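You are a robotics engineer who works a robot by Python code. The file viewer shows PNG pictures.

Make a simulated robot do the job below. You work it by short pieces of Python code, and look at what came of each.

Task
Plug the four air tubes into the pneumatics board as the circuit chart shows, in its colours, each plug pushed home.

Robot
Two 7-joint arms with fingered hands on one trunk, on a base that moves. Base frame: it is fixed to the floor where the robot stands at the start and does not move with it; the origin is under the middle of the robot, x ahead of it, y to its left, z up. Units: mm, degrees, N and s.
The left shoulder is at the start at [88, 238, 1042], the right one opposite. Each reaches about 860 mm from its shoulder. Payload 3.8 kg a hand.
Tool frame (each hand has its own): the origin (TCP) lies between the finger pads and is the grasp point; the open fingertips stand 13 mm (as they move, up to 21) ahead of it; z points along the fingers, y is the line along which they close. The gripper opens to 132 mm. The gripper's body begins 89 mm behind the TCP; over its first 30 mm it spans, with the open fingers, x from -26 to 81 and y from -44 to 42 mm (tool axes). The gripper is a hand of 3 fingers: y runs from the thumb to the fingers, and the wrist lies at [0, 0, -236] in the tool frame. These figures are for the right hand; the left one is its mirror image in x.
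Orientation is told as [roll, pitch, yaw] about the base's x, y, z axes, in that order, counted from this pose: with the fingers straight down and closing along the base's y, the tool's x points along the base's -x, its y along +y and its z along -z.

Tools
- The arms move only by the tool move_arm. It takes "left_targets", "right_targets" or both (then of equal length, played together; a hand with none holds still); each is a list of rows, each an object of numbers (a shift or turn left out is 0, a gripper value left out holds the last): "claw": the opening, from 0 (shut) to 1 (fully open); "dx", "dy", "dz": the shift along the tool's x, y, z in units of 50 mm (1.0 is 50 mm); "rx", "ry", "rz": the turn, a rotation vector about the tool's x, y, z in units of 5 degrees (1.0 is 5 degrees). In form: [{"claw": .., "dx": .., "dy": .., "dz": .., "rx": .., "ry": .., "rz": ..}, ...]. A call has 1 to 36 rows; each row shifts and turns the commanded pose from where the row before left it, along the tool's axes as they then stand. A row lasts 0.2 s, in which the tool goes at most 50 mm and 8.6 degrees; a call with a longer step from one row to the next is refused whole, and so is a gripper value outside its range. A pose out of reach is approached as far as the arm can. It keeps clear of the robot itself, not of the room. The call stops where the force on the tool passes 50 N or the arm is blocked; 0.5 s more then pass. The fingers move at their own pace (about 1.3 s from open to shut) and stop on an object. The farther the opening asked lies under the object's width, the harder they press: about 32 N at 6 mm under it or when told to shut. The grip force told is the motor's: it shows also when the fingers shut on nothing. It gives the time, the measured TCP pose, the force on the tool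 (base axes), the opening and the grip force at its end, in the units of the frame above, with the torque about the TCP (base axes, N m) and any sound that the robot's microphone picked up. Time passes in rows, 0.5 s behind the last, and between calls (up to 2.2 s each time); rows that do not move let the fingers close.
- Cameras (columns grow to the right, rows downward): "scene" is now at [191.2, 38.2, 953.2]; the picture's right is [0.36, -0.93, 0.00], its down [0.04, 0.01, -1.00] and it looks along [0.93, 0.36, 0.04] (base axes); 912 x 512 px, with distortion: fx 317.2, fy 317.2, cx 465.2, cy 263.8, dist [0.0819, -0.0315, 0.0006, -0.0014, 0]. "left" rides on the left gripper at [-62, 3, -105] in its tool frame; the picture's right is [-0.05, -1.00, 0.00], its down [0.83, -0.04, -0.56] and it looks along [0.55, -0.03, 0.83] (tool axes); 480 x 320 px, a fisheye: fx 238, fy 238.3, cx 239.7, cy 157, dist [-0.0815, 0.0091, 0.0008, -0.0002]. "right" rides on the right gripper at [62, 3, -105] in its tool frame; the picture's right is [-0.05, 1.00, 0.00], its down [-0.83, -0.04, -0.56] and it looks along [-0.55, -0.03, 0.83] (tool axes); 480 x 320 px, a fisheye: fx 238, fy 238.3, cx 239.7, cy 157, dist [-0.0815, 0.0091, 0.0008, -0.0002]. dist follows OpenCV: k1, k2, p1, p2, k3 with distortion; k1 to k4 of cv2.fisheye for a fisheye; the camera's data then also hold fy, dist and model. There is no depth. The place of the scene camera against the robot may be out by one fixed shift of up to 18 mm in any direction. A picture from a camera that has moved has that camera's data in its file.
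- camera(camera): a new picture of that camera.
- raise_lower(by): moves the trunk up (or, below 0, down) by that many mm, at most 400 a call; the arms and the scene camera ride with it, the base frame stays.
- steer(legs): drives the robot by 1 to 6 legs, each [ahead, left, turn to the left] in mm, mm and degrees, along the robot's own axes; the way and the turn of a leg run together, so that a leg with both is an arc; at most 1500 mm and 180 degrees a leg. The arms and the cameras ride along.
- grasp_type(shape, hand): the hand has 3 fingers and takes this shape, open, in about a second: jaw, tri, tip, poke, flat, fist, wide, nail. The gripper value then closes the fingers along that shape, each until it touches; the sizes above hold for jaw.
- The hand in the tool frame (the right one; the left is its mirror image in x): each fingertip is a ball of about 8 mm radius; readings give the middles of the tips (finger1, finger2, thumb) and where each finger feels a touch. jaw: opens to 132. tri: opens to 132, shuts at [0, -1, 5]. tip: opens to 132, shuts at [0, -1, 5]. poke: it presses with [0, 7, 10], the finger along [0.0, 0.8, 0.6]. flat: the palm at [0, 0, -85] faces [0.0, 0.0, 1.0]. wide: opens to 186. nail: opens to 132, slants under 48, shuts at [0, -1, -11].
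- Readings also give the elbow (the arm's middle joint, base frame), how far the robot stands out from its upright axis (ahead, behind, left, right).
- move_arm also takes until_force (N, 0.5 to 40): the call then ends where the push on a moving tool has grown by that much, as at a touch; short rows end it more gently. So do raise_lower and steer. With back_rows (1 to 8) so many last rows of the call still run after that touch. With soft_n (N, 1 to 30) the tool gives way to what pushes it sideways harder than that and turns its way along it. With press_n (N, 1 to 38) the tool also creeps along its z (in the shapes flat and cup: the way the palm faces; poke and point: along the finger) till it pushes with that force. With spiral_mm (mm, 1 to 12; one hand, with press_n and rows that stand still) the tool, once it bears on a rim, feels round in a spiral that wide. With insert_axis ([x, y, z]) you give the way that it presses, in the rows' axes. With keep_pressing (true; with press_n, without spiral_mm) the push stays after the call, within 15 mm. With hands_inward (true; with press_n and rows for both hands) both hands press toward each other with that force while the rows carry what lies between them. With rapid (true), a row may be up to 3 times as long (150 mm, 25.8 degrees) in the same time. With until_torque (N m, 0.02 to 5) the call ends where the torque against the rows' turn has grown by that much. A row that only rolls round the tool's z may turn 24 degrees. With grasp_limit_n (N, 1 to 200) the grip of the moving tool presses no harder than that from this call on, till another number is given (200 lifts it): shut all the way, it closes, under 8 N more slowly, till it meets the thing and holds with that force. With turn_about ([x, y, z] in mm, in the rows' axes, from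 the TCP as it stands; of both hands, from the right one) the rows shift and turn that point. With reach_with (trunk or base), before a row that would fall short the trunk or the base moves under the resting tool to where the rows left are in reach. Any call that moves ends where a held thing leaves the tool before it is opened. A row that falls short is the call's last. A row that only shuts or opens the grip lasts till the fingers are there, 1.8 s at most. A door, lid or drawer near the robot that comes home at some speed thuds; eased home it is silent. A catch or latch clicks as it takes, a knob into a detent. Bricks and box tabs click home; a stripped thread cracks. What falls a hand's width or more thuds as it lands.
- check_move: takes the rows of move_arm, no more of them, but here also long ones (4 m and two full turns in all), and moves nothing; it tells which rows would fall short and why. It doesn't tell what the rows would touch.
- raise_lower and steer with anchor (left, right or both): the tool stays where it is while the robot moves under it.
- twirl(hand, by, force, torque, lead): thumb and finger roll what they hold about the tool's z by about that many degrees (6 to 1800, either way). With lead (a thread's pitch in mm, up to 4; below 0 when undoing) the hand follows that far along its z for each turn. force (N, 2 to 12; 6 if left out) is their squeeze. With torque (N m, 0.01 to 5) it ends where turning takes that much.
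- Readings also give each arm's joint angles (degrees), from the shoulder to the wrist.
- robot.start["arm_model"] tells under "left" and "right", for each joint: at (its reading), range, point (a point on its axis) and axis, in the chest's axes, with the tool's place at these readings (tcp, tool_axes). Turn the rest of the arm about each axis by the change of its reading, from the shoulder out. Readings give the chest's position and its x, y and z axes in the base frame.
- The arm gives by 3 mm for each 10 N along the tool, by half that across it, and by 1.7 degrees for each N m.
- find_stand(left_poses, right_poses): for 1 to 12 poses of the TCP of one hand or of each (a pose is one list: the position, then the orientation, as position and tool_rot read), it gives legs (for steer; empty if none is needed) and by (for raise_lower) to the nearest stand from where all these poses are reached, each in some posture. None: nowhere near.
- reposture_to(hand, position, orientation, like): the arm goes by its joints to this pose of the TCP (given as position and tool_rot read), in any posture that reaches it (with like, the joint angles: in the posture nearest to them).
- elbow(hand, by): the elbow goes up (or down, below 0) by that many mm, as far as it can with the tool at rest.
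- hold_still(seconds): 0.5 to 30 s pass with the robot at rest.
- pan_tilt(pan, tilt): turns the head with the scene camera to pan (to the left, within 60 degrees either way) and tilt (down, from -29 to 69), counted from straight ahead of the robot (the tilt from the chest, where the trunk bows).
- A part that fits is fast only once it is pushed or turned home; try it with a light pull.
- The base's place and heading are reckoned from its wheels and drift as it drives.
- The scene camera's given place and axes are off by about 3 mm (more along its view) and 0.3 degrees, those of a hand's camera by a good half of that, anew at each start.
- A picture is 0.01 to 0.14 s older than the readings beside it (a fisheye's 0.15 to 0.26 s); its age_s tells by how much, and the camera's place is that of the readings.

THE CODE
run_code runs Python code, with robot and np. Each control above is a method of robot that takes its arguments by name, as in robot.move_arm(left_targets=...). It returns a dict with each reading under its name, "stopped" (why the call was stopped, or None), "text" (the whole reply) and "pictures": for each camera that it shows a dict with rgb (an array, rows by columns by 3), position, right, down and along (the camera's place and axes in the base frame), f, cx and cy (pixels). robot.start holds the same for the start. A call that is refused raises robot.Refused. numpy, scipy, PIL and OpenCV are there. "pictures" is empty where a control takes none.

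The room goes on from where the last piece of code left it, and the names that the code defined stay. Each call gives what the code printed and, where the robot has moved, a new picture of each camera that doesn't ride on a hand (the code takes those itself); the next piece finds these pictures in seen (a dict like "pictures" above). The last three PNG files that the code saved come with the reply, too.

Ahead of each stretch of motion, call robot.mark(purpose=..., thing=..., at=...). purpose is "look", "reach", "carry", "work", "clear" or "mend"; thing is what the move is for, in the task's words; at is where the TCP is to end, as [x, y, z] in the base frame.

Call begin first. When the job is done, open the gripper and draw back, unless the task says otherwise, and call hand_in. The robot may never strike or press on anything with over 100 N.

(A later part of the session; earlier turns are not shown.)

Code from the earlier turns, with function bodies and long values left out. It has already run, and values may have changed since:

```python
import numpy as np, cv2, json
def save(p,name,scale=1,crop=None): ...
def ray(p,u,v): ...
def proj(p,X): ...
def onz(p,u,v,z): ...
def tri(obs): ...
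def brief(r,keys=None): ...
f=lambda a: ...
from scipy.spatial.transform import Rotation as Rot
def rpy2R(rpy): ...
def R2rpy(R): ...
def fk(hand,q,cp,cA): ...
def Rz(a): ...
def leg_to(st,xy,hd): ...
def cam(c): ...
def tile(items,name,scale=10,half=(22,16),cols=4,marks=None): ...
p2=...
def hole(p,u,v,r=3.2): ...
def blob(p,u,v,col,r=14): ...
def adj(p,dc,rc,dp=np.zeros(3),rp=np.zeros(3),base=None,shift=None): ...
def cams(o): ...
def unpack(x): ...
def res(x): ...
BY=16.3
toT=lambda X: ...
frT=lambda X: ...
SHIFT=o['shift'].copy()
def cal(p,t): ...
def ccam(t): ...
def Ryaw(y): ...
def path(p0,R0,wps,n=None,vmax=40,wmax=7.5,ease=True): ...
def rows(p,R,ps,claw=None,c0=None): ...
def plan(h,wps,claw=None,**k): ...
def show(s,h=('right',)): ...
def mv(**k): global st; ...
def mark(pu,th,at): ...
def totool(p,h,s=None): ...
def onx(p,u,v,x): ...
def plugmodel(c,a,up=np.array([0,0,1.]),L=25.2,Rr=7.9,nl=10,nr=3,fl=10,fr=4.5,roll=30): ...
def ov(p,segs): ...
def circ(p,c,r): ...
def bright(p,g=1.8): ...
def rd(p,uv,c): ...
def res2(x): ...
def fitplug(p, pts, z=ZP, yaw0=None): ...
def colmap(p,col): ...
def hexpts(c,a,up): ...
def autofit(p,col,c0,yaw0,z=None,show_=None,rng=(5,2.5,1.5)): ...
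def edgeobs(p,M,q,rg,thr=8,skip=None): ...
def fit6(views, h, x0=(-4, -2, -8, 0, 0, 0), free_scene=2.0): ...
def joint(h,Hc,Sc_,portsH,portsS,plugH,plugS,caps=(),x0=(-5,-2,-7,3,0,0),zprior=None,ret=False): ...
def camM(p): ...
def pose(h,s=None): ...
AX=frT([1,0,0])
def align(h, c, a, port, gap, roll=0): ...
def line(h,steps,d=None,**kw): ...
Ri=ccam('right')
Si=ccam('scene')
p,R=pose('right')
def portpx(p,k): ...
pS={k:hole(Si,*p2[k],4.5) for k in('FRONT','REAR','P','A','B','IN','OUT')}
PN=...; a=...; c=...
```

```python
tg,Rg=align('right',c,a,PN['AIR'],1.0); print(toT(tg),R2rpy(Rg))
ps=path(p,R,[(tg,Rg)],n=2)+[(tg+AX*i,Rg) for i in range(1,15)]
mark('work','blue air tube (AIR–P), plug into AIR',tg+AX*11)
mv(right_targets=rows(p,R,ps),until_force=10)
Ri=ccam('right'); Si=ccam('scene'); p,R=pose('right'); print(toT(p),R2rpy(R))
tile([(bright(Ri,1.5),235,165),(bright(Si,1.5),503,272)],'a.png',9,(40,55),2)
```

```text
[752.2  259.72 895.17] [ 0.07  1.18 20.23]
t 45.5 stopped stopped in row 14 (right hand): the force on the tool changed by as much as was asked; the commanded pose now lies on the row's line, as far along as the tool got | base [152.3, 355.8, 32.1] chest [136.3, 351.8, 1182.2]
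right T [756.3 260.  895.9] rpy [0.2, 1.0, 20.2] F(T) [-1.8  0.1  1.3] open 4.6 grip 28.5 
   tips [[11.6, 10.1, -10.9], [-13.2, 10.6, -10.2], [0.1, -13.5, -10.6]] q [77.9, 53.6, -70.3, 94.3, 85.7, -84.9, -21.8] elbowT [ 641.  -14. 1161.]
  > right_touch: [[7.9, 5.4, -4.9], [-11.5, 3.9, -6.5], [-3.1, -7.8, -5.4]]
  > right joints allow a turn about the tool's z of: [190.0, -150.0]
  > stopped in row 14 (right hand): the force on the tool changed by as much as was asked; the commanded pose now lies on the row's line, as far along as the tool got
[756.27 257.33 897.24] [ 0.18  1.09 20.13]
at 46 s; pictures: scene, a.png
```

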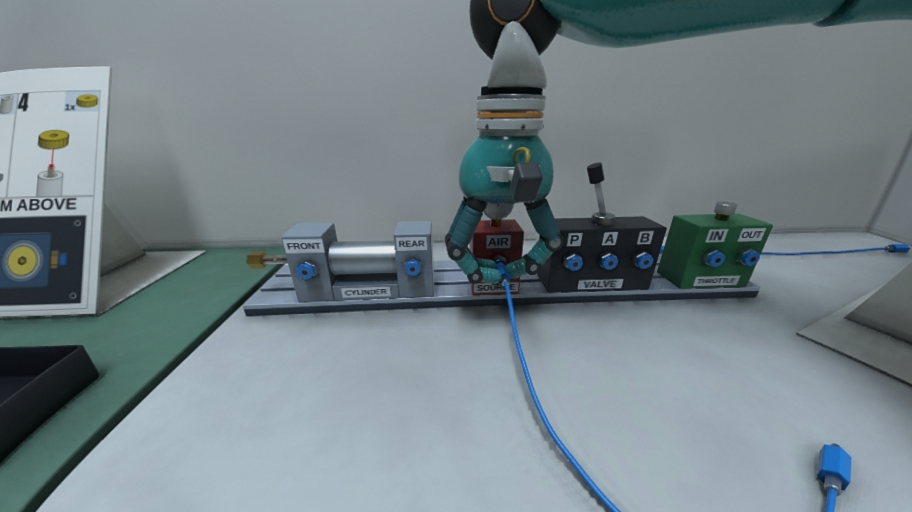

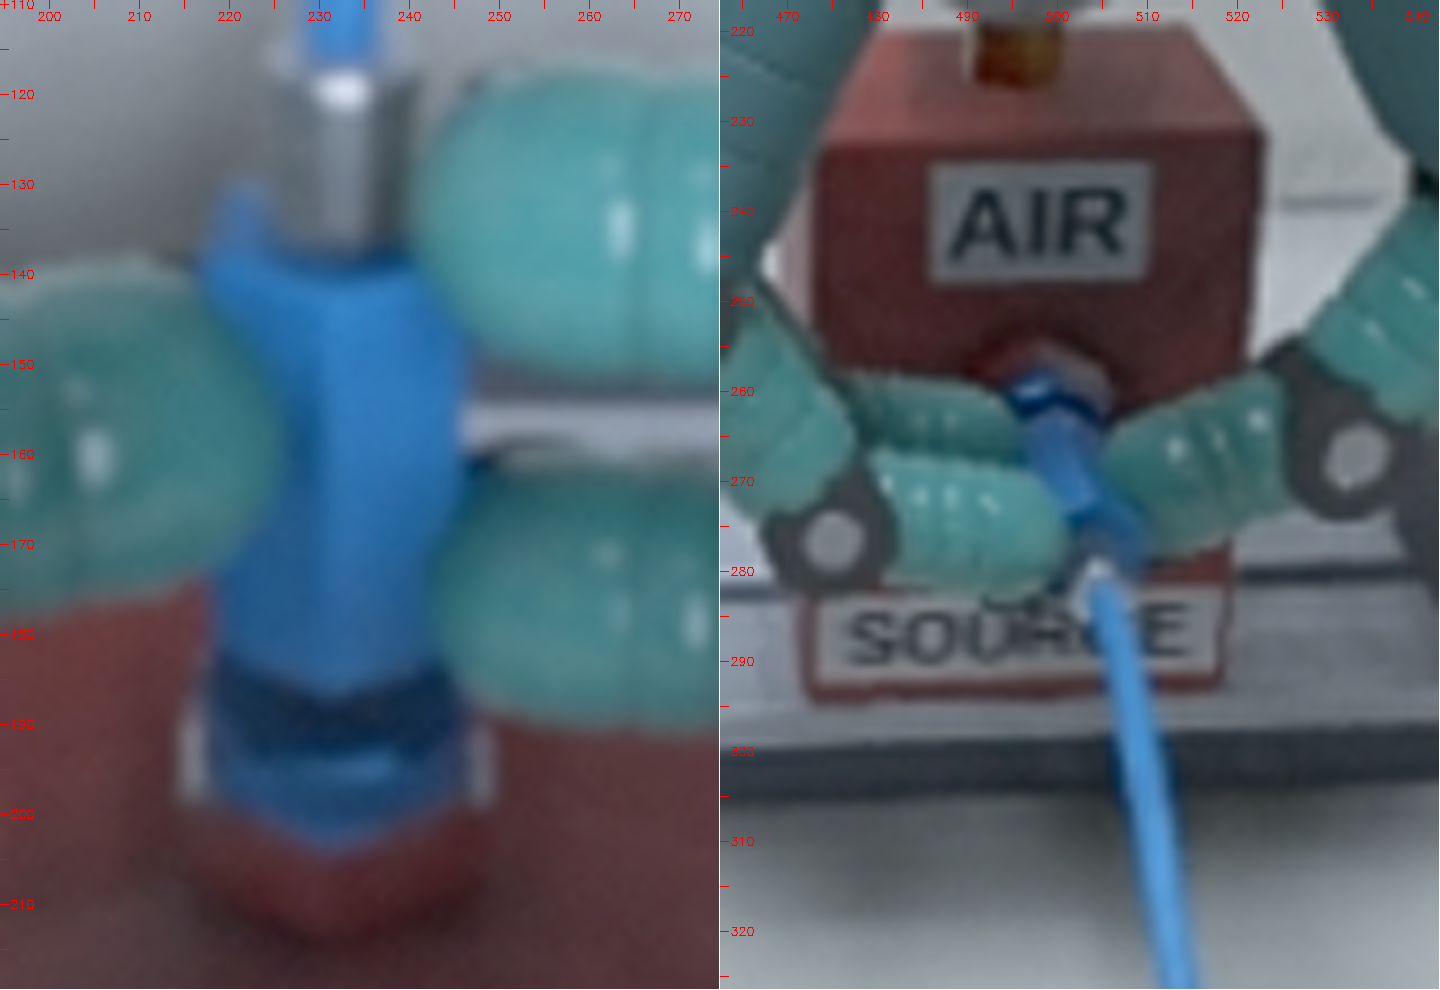

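```python
mv(right_targets=line('right',[1.5]*3+[1.0]*14),until_force=22)
Ri=ccam('right'); Si=ccam('scene'); p,R=pose('right'); print(toT(p),R2rpy(R))
tile([(bright(Ri,1.5),235,165),(bright(Si,1.5),503,272)],'a.png',9,(40,55),2)
```

```text
t 49.1 stopped stopped in row 15 (right hand): the force on the tool changed by as much as was asked; the commanded pose now lies on the row's line, as far along as the tool got | base [152.3, 355.8, 32.1] chest [134.5, 351.0, 1182.3]
right T [759.5 258.8 896.7] rpy [0.0, 1.6, 20.5] F(T) [-6.  -1.4  2.5] open 4.2 grip 28.6 
   tips [[11.6, 10.1, -10.9], [-13.2, 10.6, -10.2], [0.1, -13.5, -10.6]] q [78.0, 52.9, -70.1, 92.4, 86.0, -85.4, -23.3] elbowT [ 642.  -12. 1161.]
  > right_touch: [[9.3, 4.7, -6.6], [-10.7, 4.4, -6.7], [-3.2, -9.1, -5.7]]
  > right joints allow a turn about the tool's z of: [190.0, -140.0]
  > heard: snap
  > stopped in row 15 (right hand): the force on the tool changed by as much as was asked; the commanded pose now lies on the row's line, as far along as the tool got
[761.65 260.   896.55] [ 0.02  1.37 20.46]
at 49 s; pictures: scene, a.png
```

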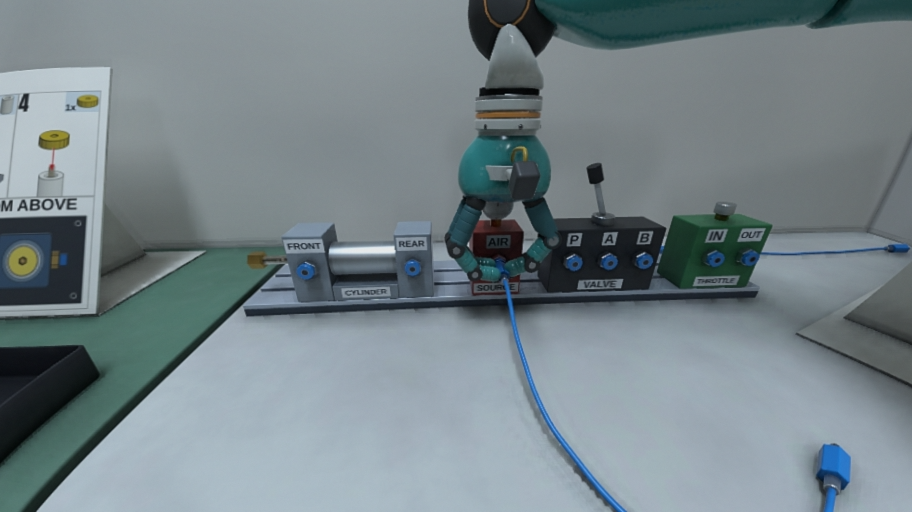

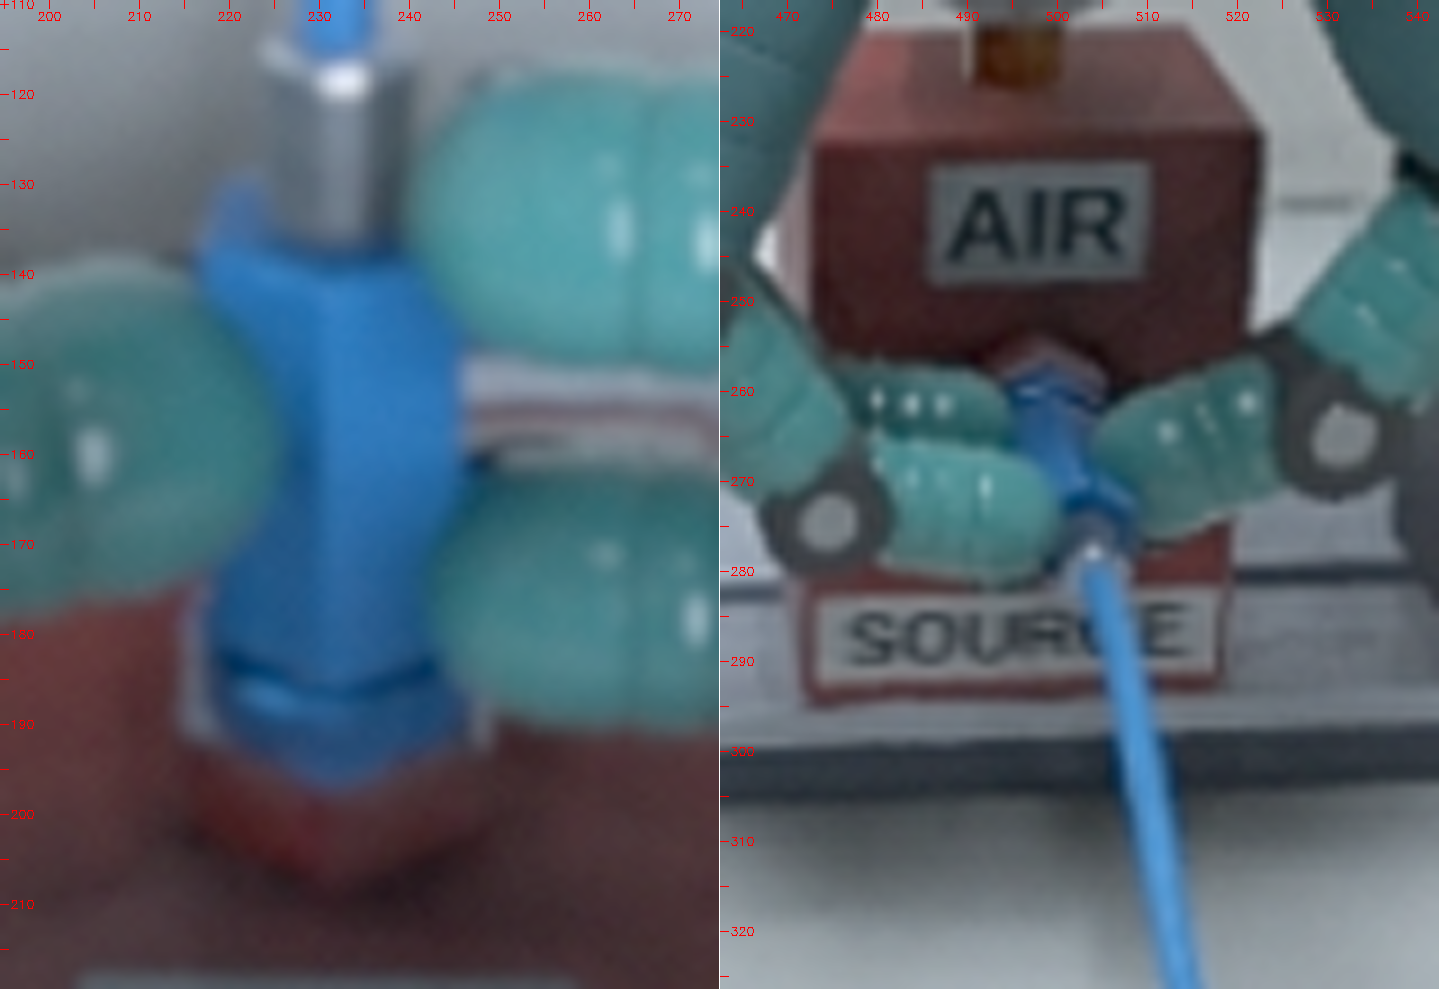

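```python
mark('work','blue air tube (AIR–P), pull test at AIR',p-AX*2)
mv(right_targets=line('right',[-2,-2,-1,-1,0,0,0]))
Ri=ccam('right'); Si=ccam('scene'); p,R=pose('right'); print(toT(p),R2rpy(R))
tile([(bright(Ri,1.5),235,165),(bright(Si,1.5),832,465)],'a.png',8,(40,47),2)
```

```text
t 50.5 stopped None | base [152.2, 355.8, 32.1] chest [137.6, 352.5, 1182.2]
right T [759.3 258.8 896.8] rpy [0.2, 1.2, 19.8] F(T) [5.9 0.5 1.9] open 4.2 grip 28.2 
   tips [[11.6, 10.1, -10.9], [-13.2, 10.6, -10.2], [0.1, -13.5, -10.6]] q [77.9, 53.2, -70.0, 93.2, 85.7, -85.4, -22.2] elbowT [ 642.  -11. 1161.]
  > left_mean force: [-0.22, 0.13, -0.1]
  > right_mean force: [6.12, 1.35, 1.29]
  > right_touch: [[8.3, 4.7, -5.5], [-10.4, 3.3, -7.1], [-3.0, -8.7, -6.0]]
  > right joints allow a turn about the tool's z of: [190.0, -150.0]
[760.6  258.74 895.5 ] [-0.03  1.13 19.8 ]
at 51 s; pictures: scene, a.png
```

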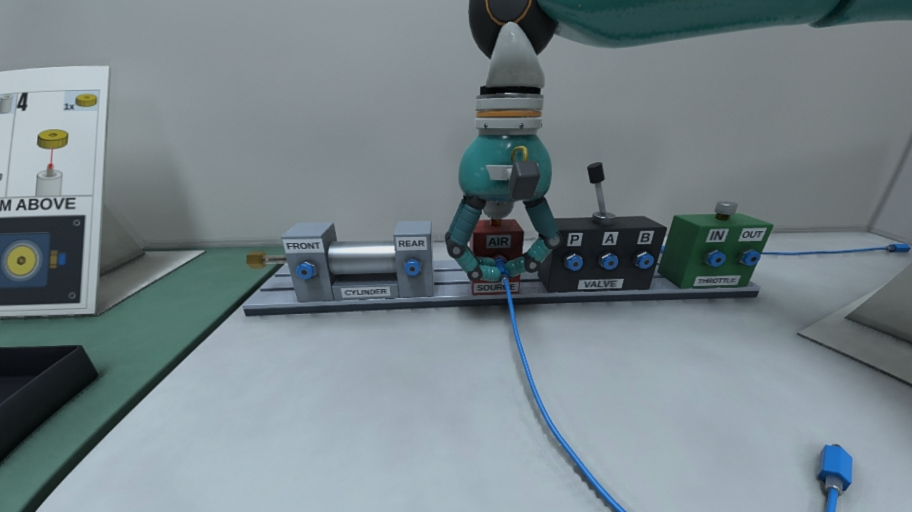

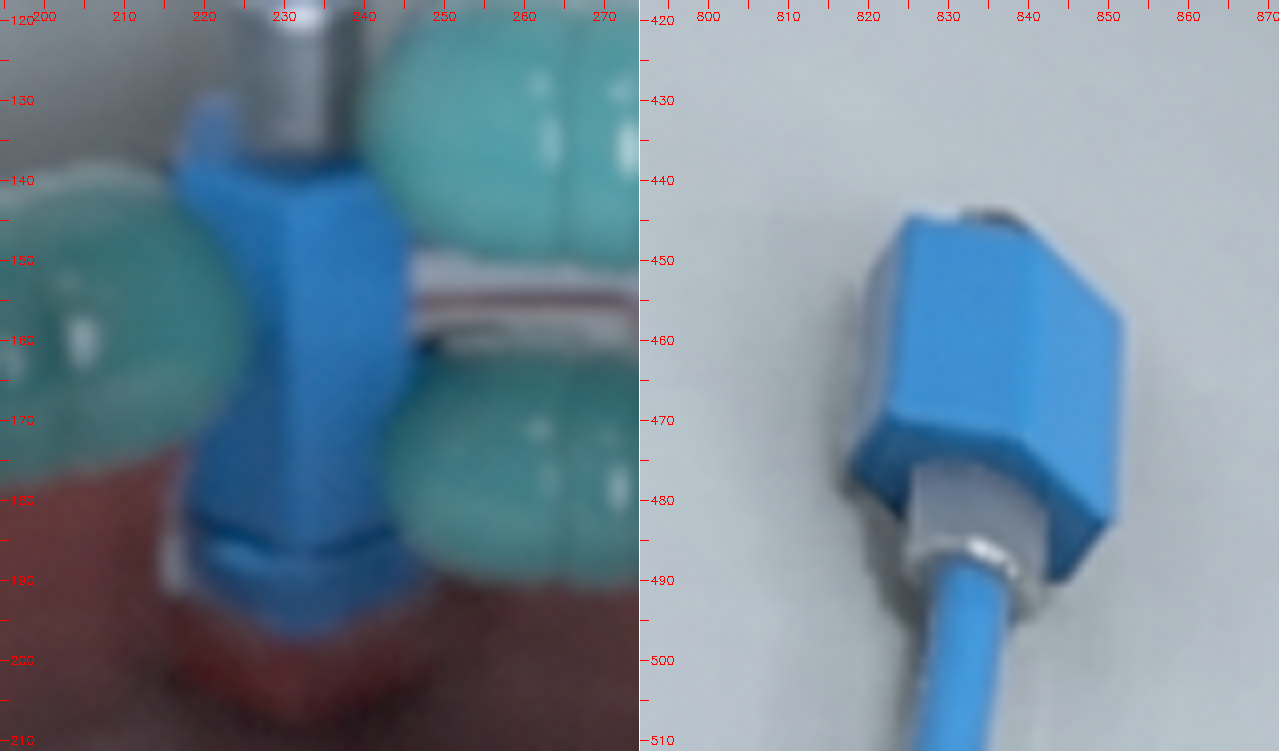

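```python
SHIFT=SHIFT+Rz(32.1).T@np.array([-3.4,3.6,0.9]); PORT={k:v.copy() for k,v in PN.items()}; ZP=846.5
Si=ccam('scene')
c,yw=fitplug(Si,[(852,457.5),(839.5,446.5),(825,444.3),(851,482.5),(838.7,472.5),(822.5,469.5)],z=ZP); print(toT(c),yw)
GX=-4.0
def gpose(h,c,yw,z):
    Rg=Ryaw(yw if h=='right' else yw+180); sg=1 if h=='right' else -1
    g=c-Rg@np.array([GX*sg,-0.8,0]); g[2]=z; return g,Rg
mark('clear','blue air tube (AIR–P)',p+[0,0,30]-AX*10)
mv(right_targets=line('right',[3])+[dict(claw=0.2)])
p,R=pose('right'); g,Rg=gpose('right',c,yw,875)
mark('reach','blue air tube (AIR–P), second plug',g)
mv(right_targets=plan('right',[(p+[0,0,28]-AX*8,R),(frT([690,190,935]),None),(g,Rg)],vmax=35))
Rj=ccam('right'); c,yw=autofit(Rj,'b',c,yw,show_='a.png'); save(Rj,'r.png',2)
```

```text
fit rms 0.59
[573.26  66.19 846.5 ] -33.97112678858502
t 52.1 stopped None | base [152.2, 355.8, 32.1] chest [137.1, 352.3, 1182.2]
right T [759.7 259.5 895.6] rpy [-0.1, 1.5, 20.0] F(T) [ 0.2  0.4 -0.2] open 26.1 grip 0.0 
   tips [[11.8, 21.1, -11.4], [-12.5, 21.1, -10.5], [-0.5, -22.8, -12.5]] q [77.9, 53.0, -70.0, 92.8, 85.9, -85.4, -22.5] elbowT [ 642.  -11. 1161.]
  > right joints allow a turn about the tool's z of: [190.0, -150.0]
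t 54.7 stopped None | base [152.2, 355.8, 32.1] chest [135.0, 352.2, 1183.3]
right T [568.   68.7 875.1] rpy [0.1, -0.3, -33.4] F(T) [-0.5  0.4  0.4] open 26.0 grip 0.0 
   tips [[11.8, 21.1, -11.4], [-12.5, 21.1, -10.5], [-0.3, -21.8, -11.7]] q [54.1, 95.6, -68.4, 143.8, 75.5, -69.1, 40.9] elbowT [ 495. -194. 1225.]
  > right joints allow a turn about the tool's z of: [130.0, -210.0]
autofit n 36 rms 0.12 mean -0.06 T [572.27  62.63 846.5 ] yaw -34.9
at 55 s; pictures: scene, a.png, r.png
```

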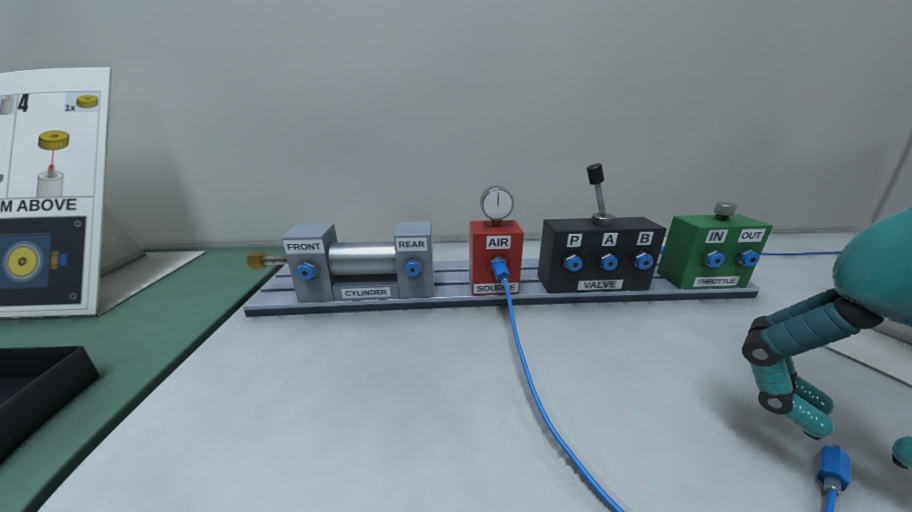

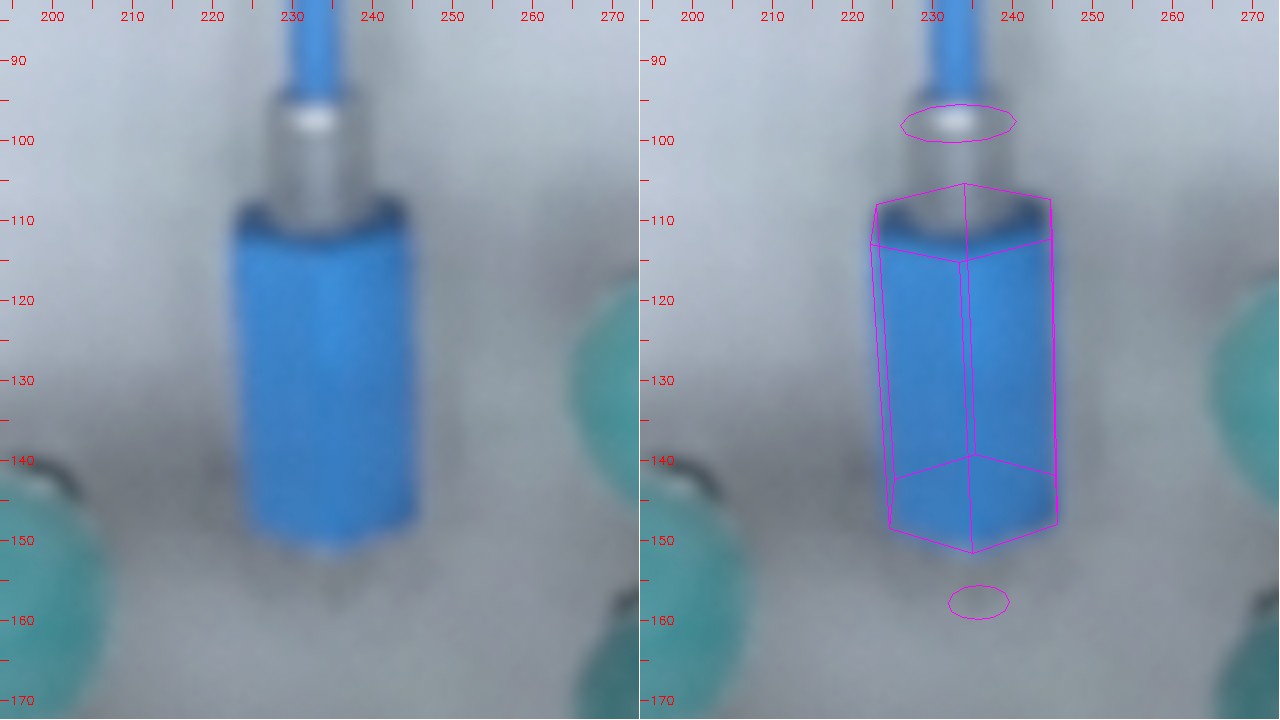

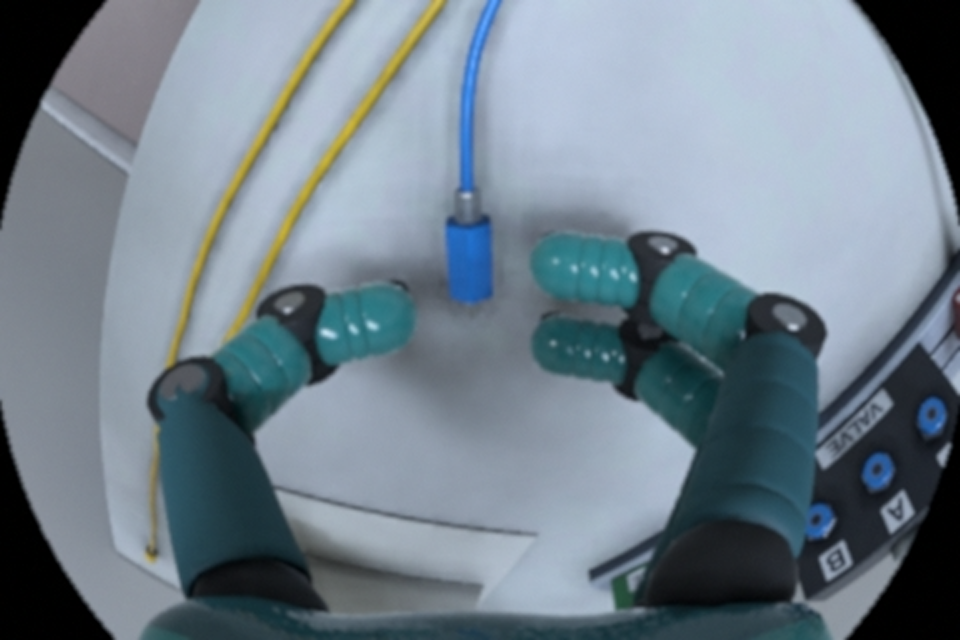

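```python
def pick(h,c,yw,name,zt=841.0,n=5):
    p,R=pose(h); g,Rg=gpose(h,c,yw,zt); K=h+'_targets'
    mark('reach',name,np.r_[g[:2],838.5])
    mv(**{K:rows(p,R,path(p,R,[(g,Rg)],n=n),claw=0.19)})
    mv(**{K:[dict()]*4},press_n=3)
    mv(**{K:[dict(claw=0.0)]},press_n=3,grasp_limit_n=5)
def lift(h,name):
    p,R=pose(h); K=h+'_targets'; mark('carry',name,p+[0,0,25])
    mv(**{K:[dict(dz=-d/50) for d in (3,6)]})
    mv(**{K:[dict(dz=-d/50,claw=0.0) for d in (5,6,5)]},grasp_limit_n=14)
pick('right',c,yw,'blue air tube (AIR–P), second plug')
Rk=ccam('right')
lift('right','blue air tube (AIR–P), second plug')
Rl=ccam('right')
tile([(bright(Rk,1.5),235,155),(bright(Rl,1.5),235,155)],'a.png',8,(45,47),2)
```

```text
t 56.0 stopped None | base [152.2, 355.8, 32.1] chest [135.1, 352.3, 1183.3]
right T [571.1  69.1 839.4] rpy [0.2, 0.1, -35.2] F(T) [-0.2  0.2  0.2] open 25.5 grip 0.1 
   tips [[11.8, 21.1, -11.4], [-11.3, 19.7, -10.0], [-0.3, -21.8, -11.7]] q [49.9, 92.0, -70.7, 140.7, 69.2, -66.6, 43.0] elbowT [ 505. -193. 1203.]
  > right joints allow a turn about the tool's z of: [130.0, -210.0]
t 57.0 stopped None | base [152.2, 355.8, 32.1] chest [134.8, 352.3, 1183.4]
right T [570.8  69.9 837.5] rpy [0.3, 0.1, -35.0] F(T) [-0.5 -0.5  3.8] open 25.7 grip 0.1 
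   tips [[11.8, 21.1, -11.4], [-12.1, 20.6, -11.0], [-0.3, -21.8, -11.7]] q [49.7, 91.7, -70.8, 140.5, 68.7, -66.5, 43.1] elbowT [ 504. -193. 1201.]
  > left_mean force: [0.0, 0.19, 0.1]
  > right_mean force: [-0.1, 0.12, 0.83]
  > right_touch: [[10.6, 16.4, -2.7], [-12.6, 16.1, -2.8], [-0.3, -22.6, -2.9]]
  > right joints allow a turn about the tool's z of: [130.0, -210.0]
t 57.7 stopped None | base [152.2, 355.8, 32.1] chest [134.9, 352.3, 1183.3]
right T [570.6  69.8 837.3] rpy [0.2, 0.1, -35.0] F(T) [-0.2 -0.3  2.6] open 15.0 grip 0.0 
   tips [[12.6, 14.2, -10.7], [-11.7, 13.3, -10.5], [-0.5, -17.5, -12.1]] q [49.7, 91.7, -70.8, 140.5, 68.7, -66.5, 43.1] elbowT [ 504. -193. 1201.]
  > right_touch: [[7.6, 8.6, -7.6], [-10.9, 11.7, -6.6], [0.2, -13.7, -5.7]]
  > right joints allow a turn about the tool's z of: [130.0, -210.0]
t 58.6 stopped None | base [152.1, 355.8, 32.1] chest [135.1, 352.3, 1183.3]
right T [572.2  68.3 844.5] rpy [0.3, 0.1, -35.0] F(T) [-0.1 -0.5  0. ] open 11.0 grip 3.7 
   tips [[12.0, 12.9, -11.3], [-12.6, 12.0, -10.3], [-0.2, -16.1, -11.8]] q [50.4, 92.6, -70.1, 141.2, 70.1, -66.9, 42.8] elbowT [ 503. -195. 1207.]
  > right_touch: [[8.4, 7.5, -10.1], [-11.1, 6.4, -10.5], [-1.3, -9.0, -9.6]]
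  > right joints allow a turn about the tool's z of: [130.0, -210.0]
t 59.7 stopped None | base [152.2, 355.8, 32.1] chest [135.0, 352.2, 1183.3]
right T [571.9  68.1 860.4] rpy [0.3, 0.1, -35.2] F(T) [-0.5  0.5 -0.1] open 6.6 grip 11.6 
   tips [[12.4, 9.8, -10.5], [-12.3, 11.5, -10.7], [-0.3, -14.0, -11.1]] q [51.8, 94.5, -68.8, 142.2, 73.3, -67.6, 41.9] elbowT [ 498. -196. 1215.]
  > right_touch: [[12.9, 3.5, -6.1], [-9.2, 4.8, -6.0], [-3.6, -7.9, -4.9]]
  > right joints allow a turn about the tool's z of: [130.0, -210.0]
at 60 s; pictures: scene, a.png
```

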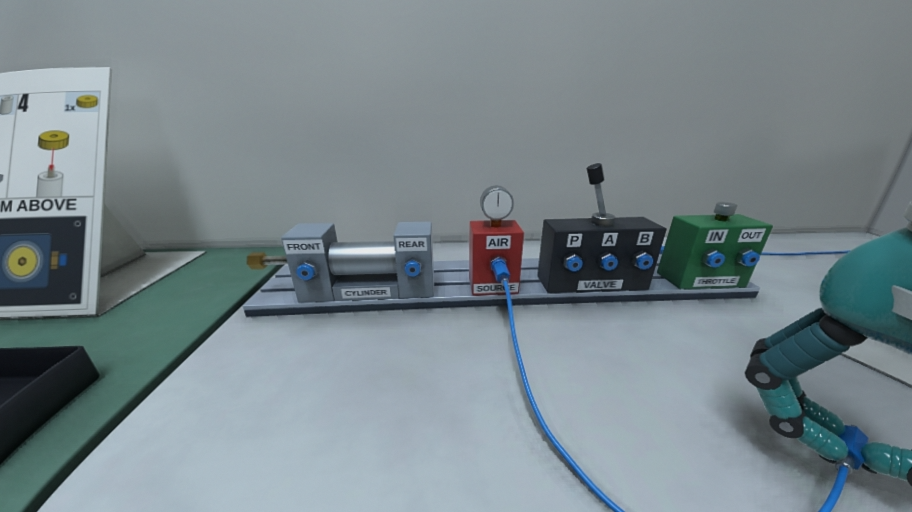

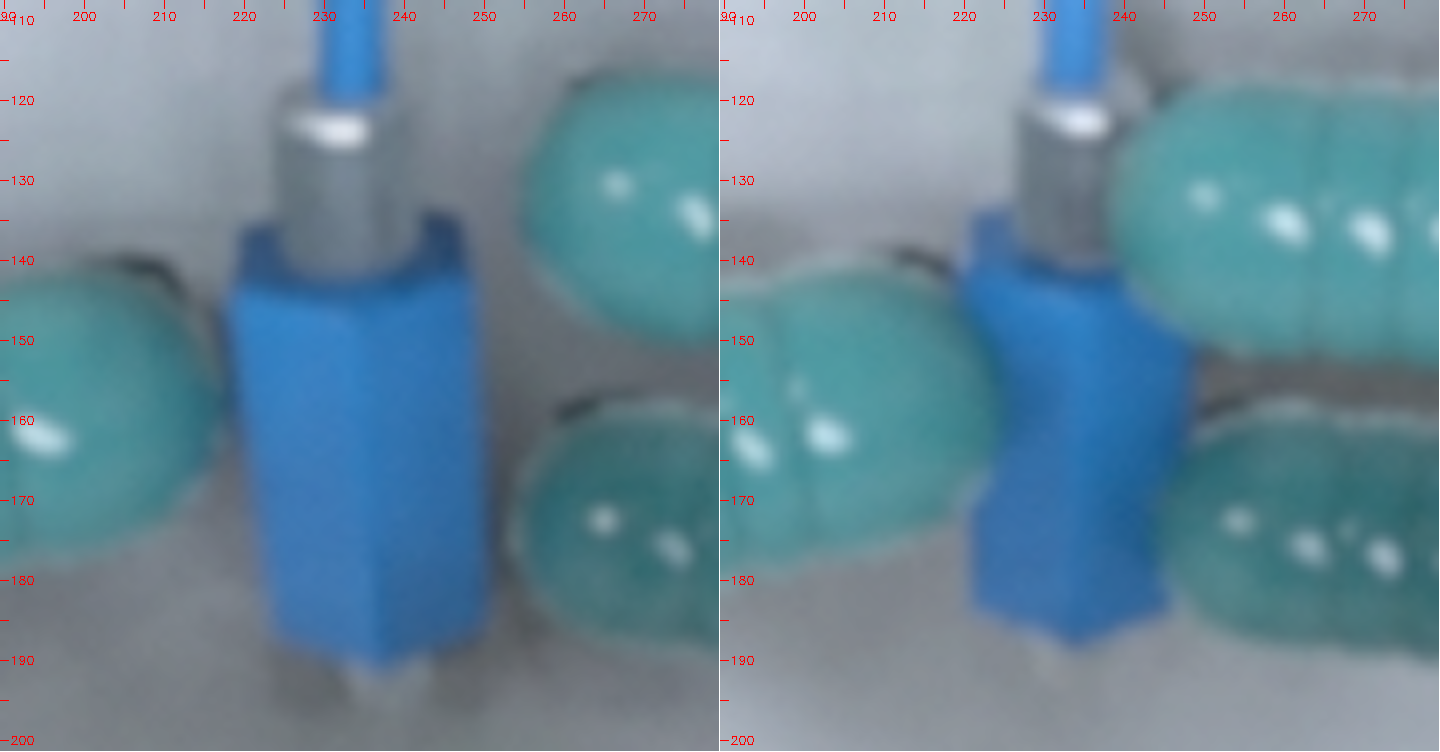

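```python
def prepose(h,port,gap=8,dyaw=4,roll=0,pl=(-4,-1.5,-5.6),pitch=0):
    sg=1 if h=='right' else -1
    Rg=Rot.from_rotvec(AX*np.radians(roll)).as_matrix()@Rot.from_rotvec(frT([0,1,0])*np.radians(pitch)).as_matrix()@Ryaw(BY+sg*dyaw+(0 if h=='right' else 180))
    return PORT[port]-AX*(22.5+gap)-Rg@(np.array(pl)*[sg,1,1]),Rg
p,R=pose('right'); tg,Rg=prepose('right','P')
mark('carry','blue air tube (AIR–P), plug to P',tg)
mv(right_targets=plan('right',[(frT([610,75,890]),None),(tg-AX*40+frT([0,-8,0]),None),(tg,Rg)],vmax=30,wmax=7,claw=0.0),grasp_limit_n=28)
def looktiles(h,ports,scale=11):
    H=ccam(h); S=ccam('scene'); p,R=pose(h); sg=1 if h=='right' else -1
    u=proj(S,p+R@[-4*sg,-1.5,-5.6]); print(toT(p),R2rpy(R))
    its=[(bright(H,1.6),234,130),(bright(H,1.6),234,183),(bright(S,1.7),*u)]+[(bright(H,1.5),*proj(H,PORT[k])) for k in ports]
    tile(its,'a.png',scale,(19,19),4); save(H,'r.png',3); tile([(bright(S,1.4),*u)],'b.png',6,(75,50),1)
    return H,S
Ri,Si=looktiles('right',['P','B','IN','OUT','REAR'])
```

```text
t 62.3 stopped None | base [152.1, 355.8, 32.1] chest [134.8, 352.1, 1183.4]
right T [742.7 171.4 894.8] rpy [0.4, 0.1, 20.4] F(T) [-0.2 -0.   0. ] open 3.2 grip 27.9 
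   tips [[12.4, 7.8, -11.0], [-11.9, 10.1, -10.1], [0.4, -14.2, -10.6]] q [70.7, 68.0, -67.0, 105.1, 85.7, -82.3, -26.2] elbowT [ 605.  -95. 1173.]
  > right_touch: [[9.3, 2.1, -4.9], [-9.2, 4.4, -4.7], [-2.3, -8.1, -3.5]]
  > right joints allow a turn about the tool's z of: [200.0, -140.0]
[744.68 169.64 895.49] [ 0.26 -0.   20.29]
at 62 s; pictures: scene, a.png, r.png, b.png
```

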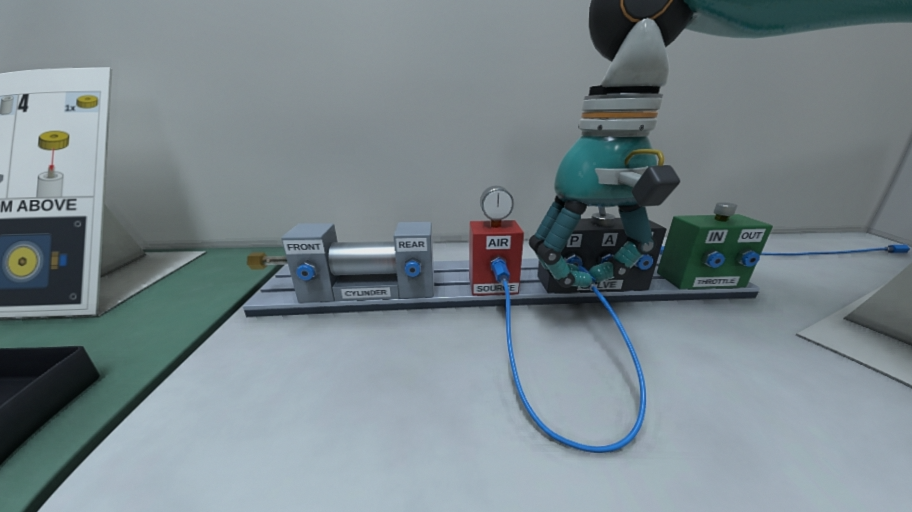

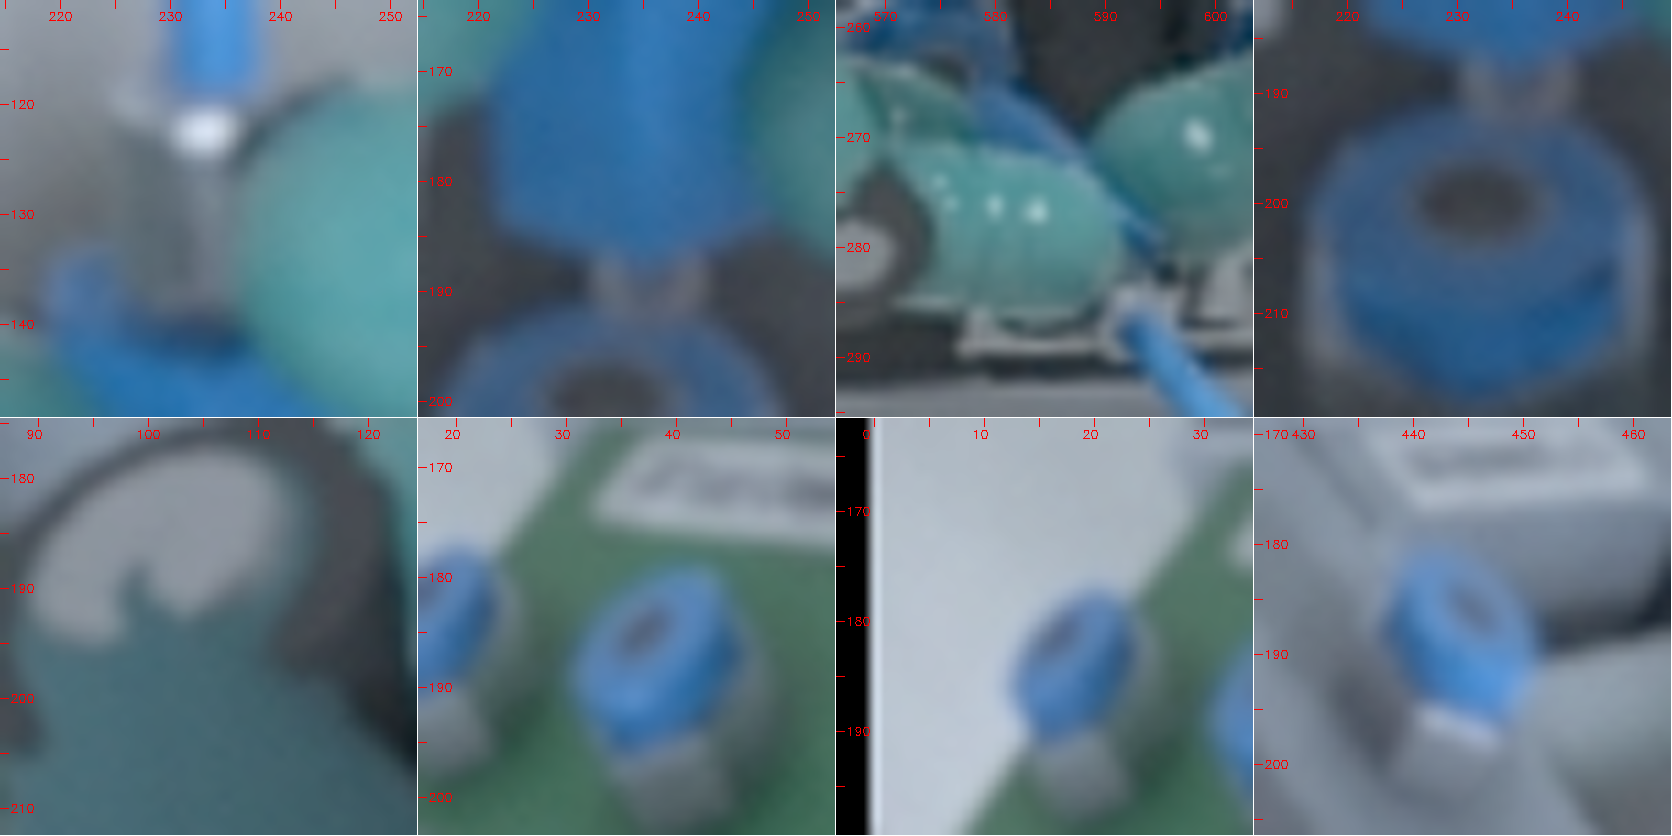

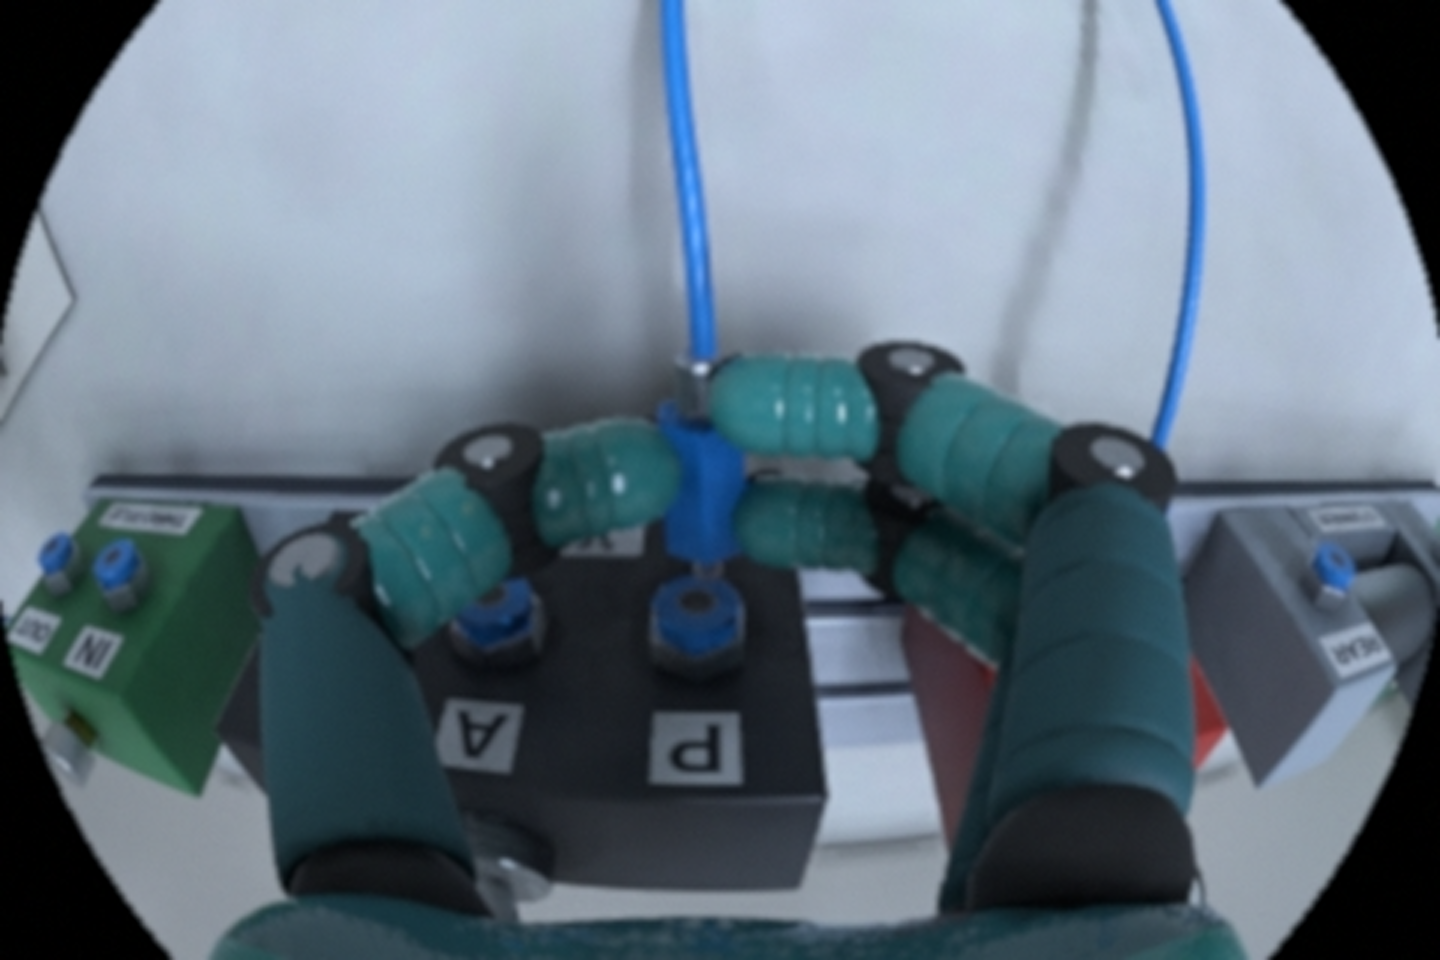

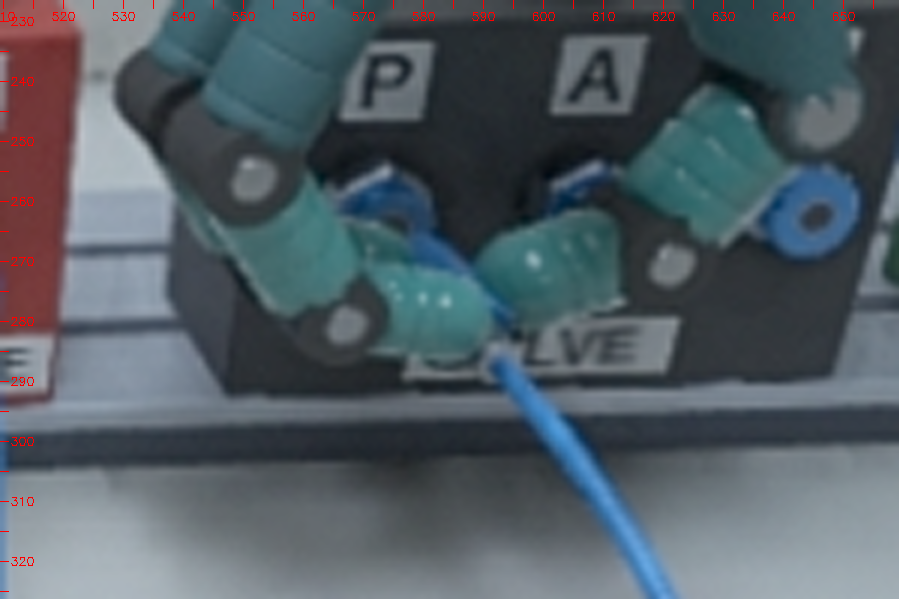

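```python
pS={k:hole(Si,*p2[k],4.5) for k in('FRONT','REAR','B','IN','OUT')}
c,a,PN,x=joint('right',Ri,Si,{'P':(231.8,199.8),'IN':(37.5,184.7),'OUT':(17,181.7),'REAR':(445,185.8)},pS,
 {(1,90):(235.3,187.3),(1,150):(222,183.3),(1,30):(247,183),(-1,90):(233.5,144.5),(-1,210):(220,134),(-1,150):(218.7,140),'fer':(233.7,119.3)},
 {(1,90):(580,265.3),'fer':(592.3,286.7)},
 [((303.3,119.3),(567.3,280.3)),((373,152),(552,256.3)),((162.7,150),(621.5,270.3))])
print('P',toT(PN['P']),'tip',toT(c+a*22.5))
```

```text
cost 6.8 n 62 plug(tool) [-5.85 -0.93 -4.23  2.54 -2.72  1.23] sd [0.61 0.18 0.81 0.57 1.03 1.46] 
 board [-0.49  0.18 -0.64  0.33] [0.7  0.32 0.73 0.14] scene [-0.33 -2.04 -0.61  0.01  0.01  0.29] scale,fer [-0.09  9.06]
 plug T [750.58 169.1  899.72] axis T [1.   0.03 0.05] yaw 1.5 pitch 2.8
 caps tool [array([ 20.1,  30.5, -15.1]), array([ 20.7,  50.6, -43.3]), array([  9.6, -32.2, -17.5])]
P [779.28 167.77 900.06] tip [773.05 169.69 900.8 ]
at 62 s; pictures: none, as the robot has not moved
```

```python
def feed(h,c,a,port,name,f=10,gap=2.0):
    p,R=pose(h); tg,Rg=align(h,c,a,port,gap); print(toT(tg),R2rpy(Rg))
    ps=path(p,R,[(tg,Rg)],n=3)+[(tg+AX*i,Rg) for i in np.cumsum([1,1,1,1]+[1.5]*9)]
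    mark('work',name,tg+AX*12)
    mv(**{h+'_targets':rows(p,R,ps)},until_force=f)
def peek(h):
    H=ccam(h); S=ccam('scene'); p,R=pose(h); print(toT(p),R2rpy(R))
    tile([(bright(H,1.5),235,165),(bright(S,1.5),*proj(S,p+R@[0,0,-6]))],'a.png',8,(40,52),2); return H,S
feed('right',c,a,PN['P'],'blue air tube (AIR–P), plug into P')
Ri,Si=peek('right')
```

```text
[748.7  168.47 896.12] [ 0.42  2.75 18.8 ]
t 65.4 stopped stopped in row 13 (right hand): the force on the tool changed by as much as was asked; the commanded pose now lies on the row's line, as far along as the tool got | base [152.3, 355.8, 32.1] chest [134.7, 352.1, 1183.4]
right T [752.9 167.7 897.1] rpy [0.1, 3.0, 19.2] F(T) [-0.9 -0.7  0.7] open 2.8 grip 28.4 
   tips [[12.4, 7.8, -11.0], [-11.9, 10.1, -10.1], [1.0, -13.5, -10.7]] q [71.4, 66.1, -66.8, 99.5, 88.4, -84.5, -29.0] elbowT [ 611.  -84. 1173.]
  > right_touch: [[12.2, 3.9, -5.6], [-8.7, 4.9, -4.8], [-0.4, -8.6, -5.2]]
  > right joints allow a turn about the tool's z of: [200.0, -140.0]
  > stopped in row 13 (right hand): the force on the tool changed by as much as was asked; the commanded pose now lies on the row's line, as far along as the tool got
[755.81 168.35 896.87] [ 0.09  2.93 19.09]
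at 65 s; pictures: scene, a.png
```

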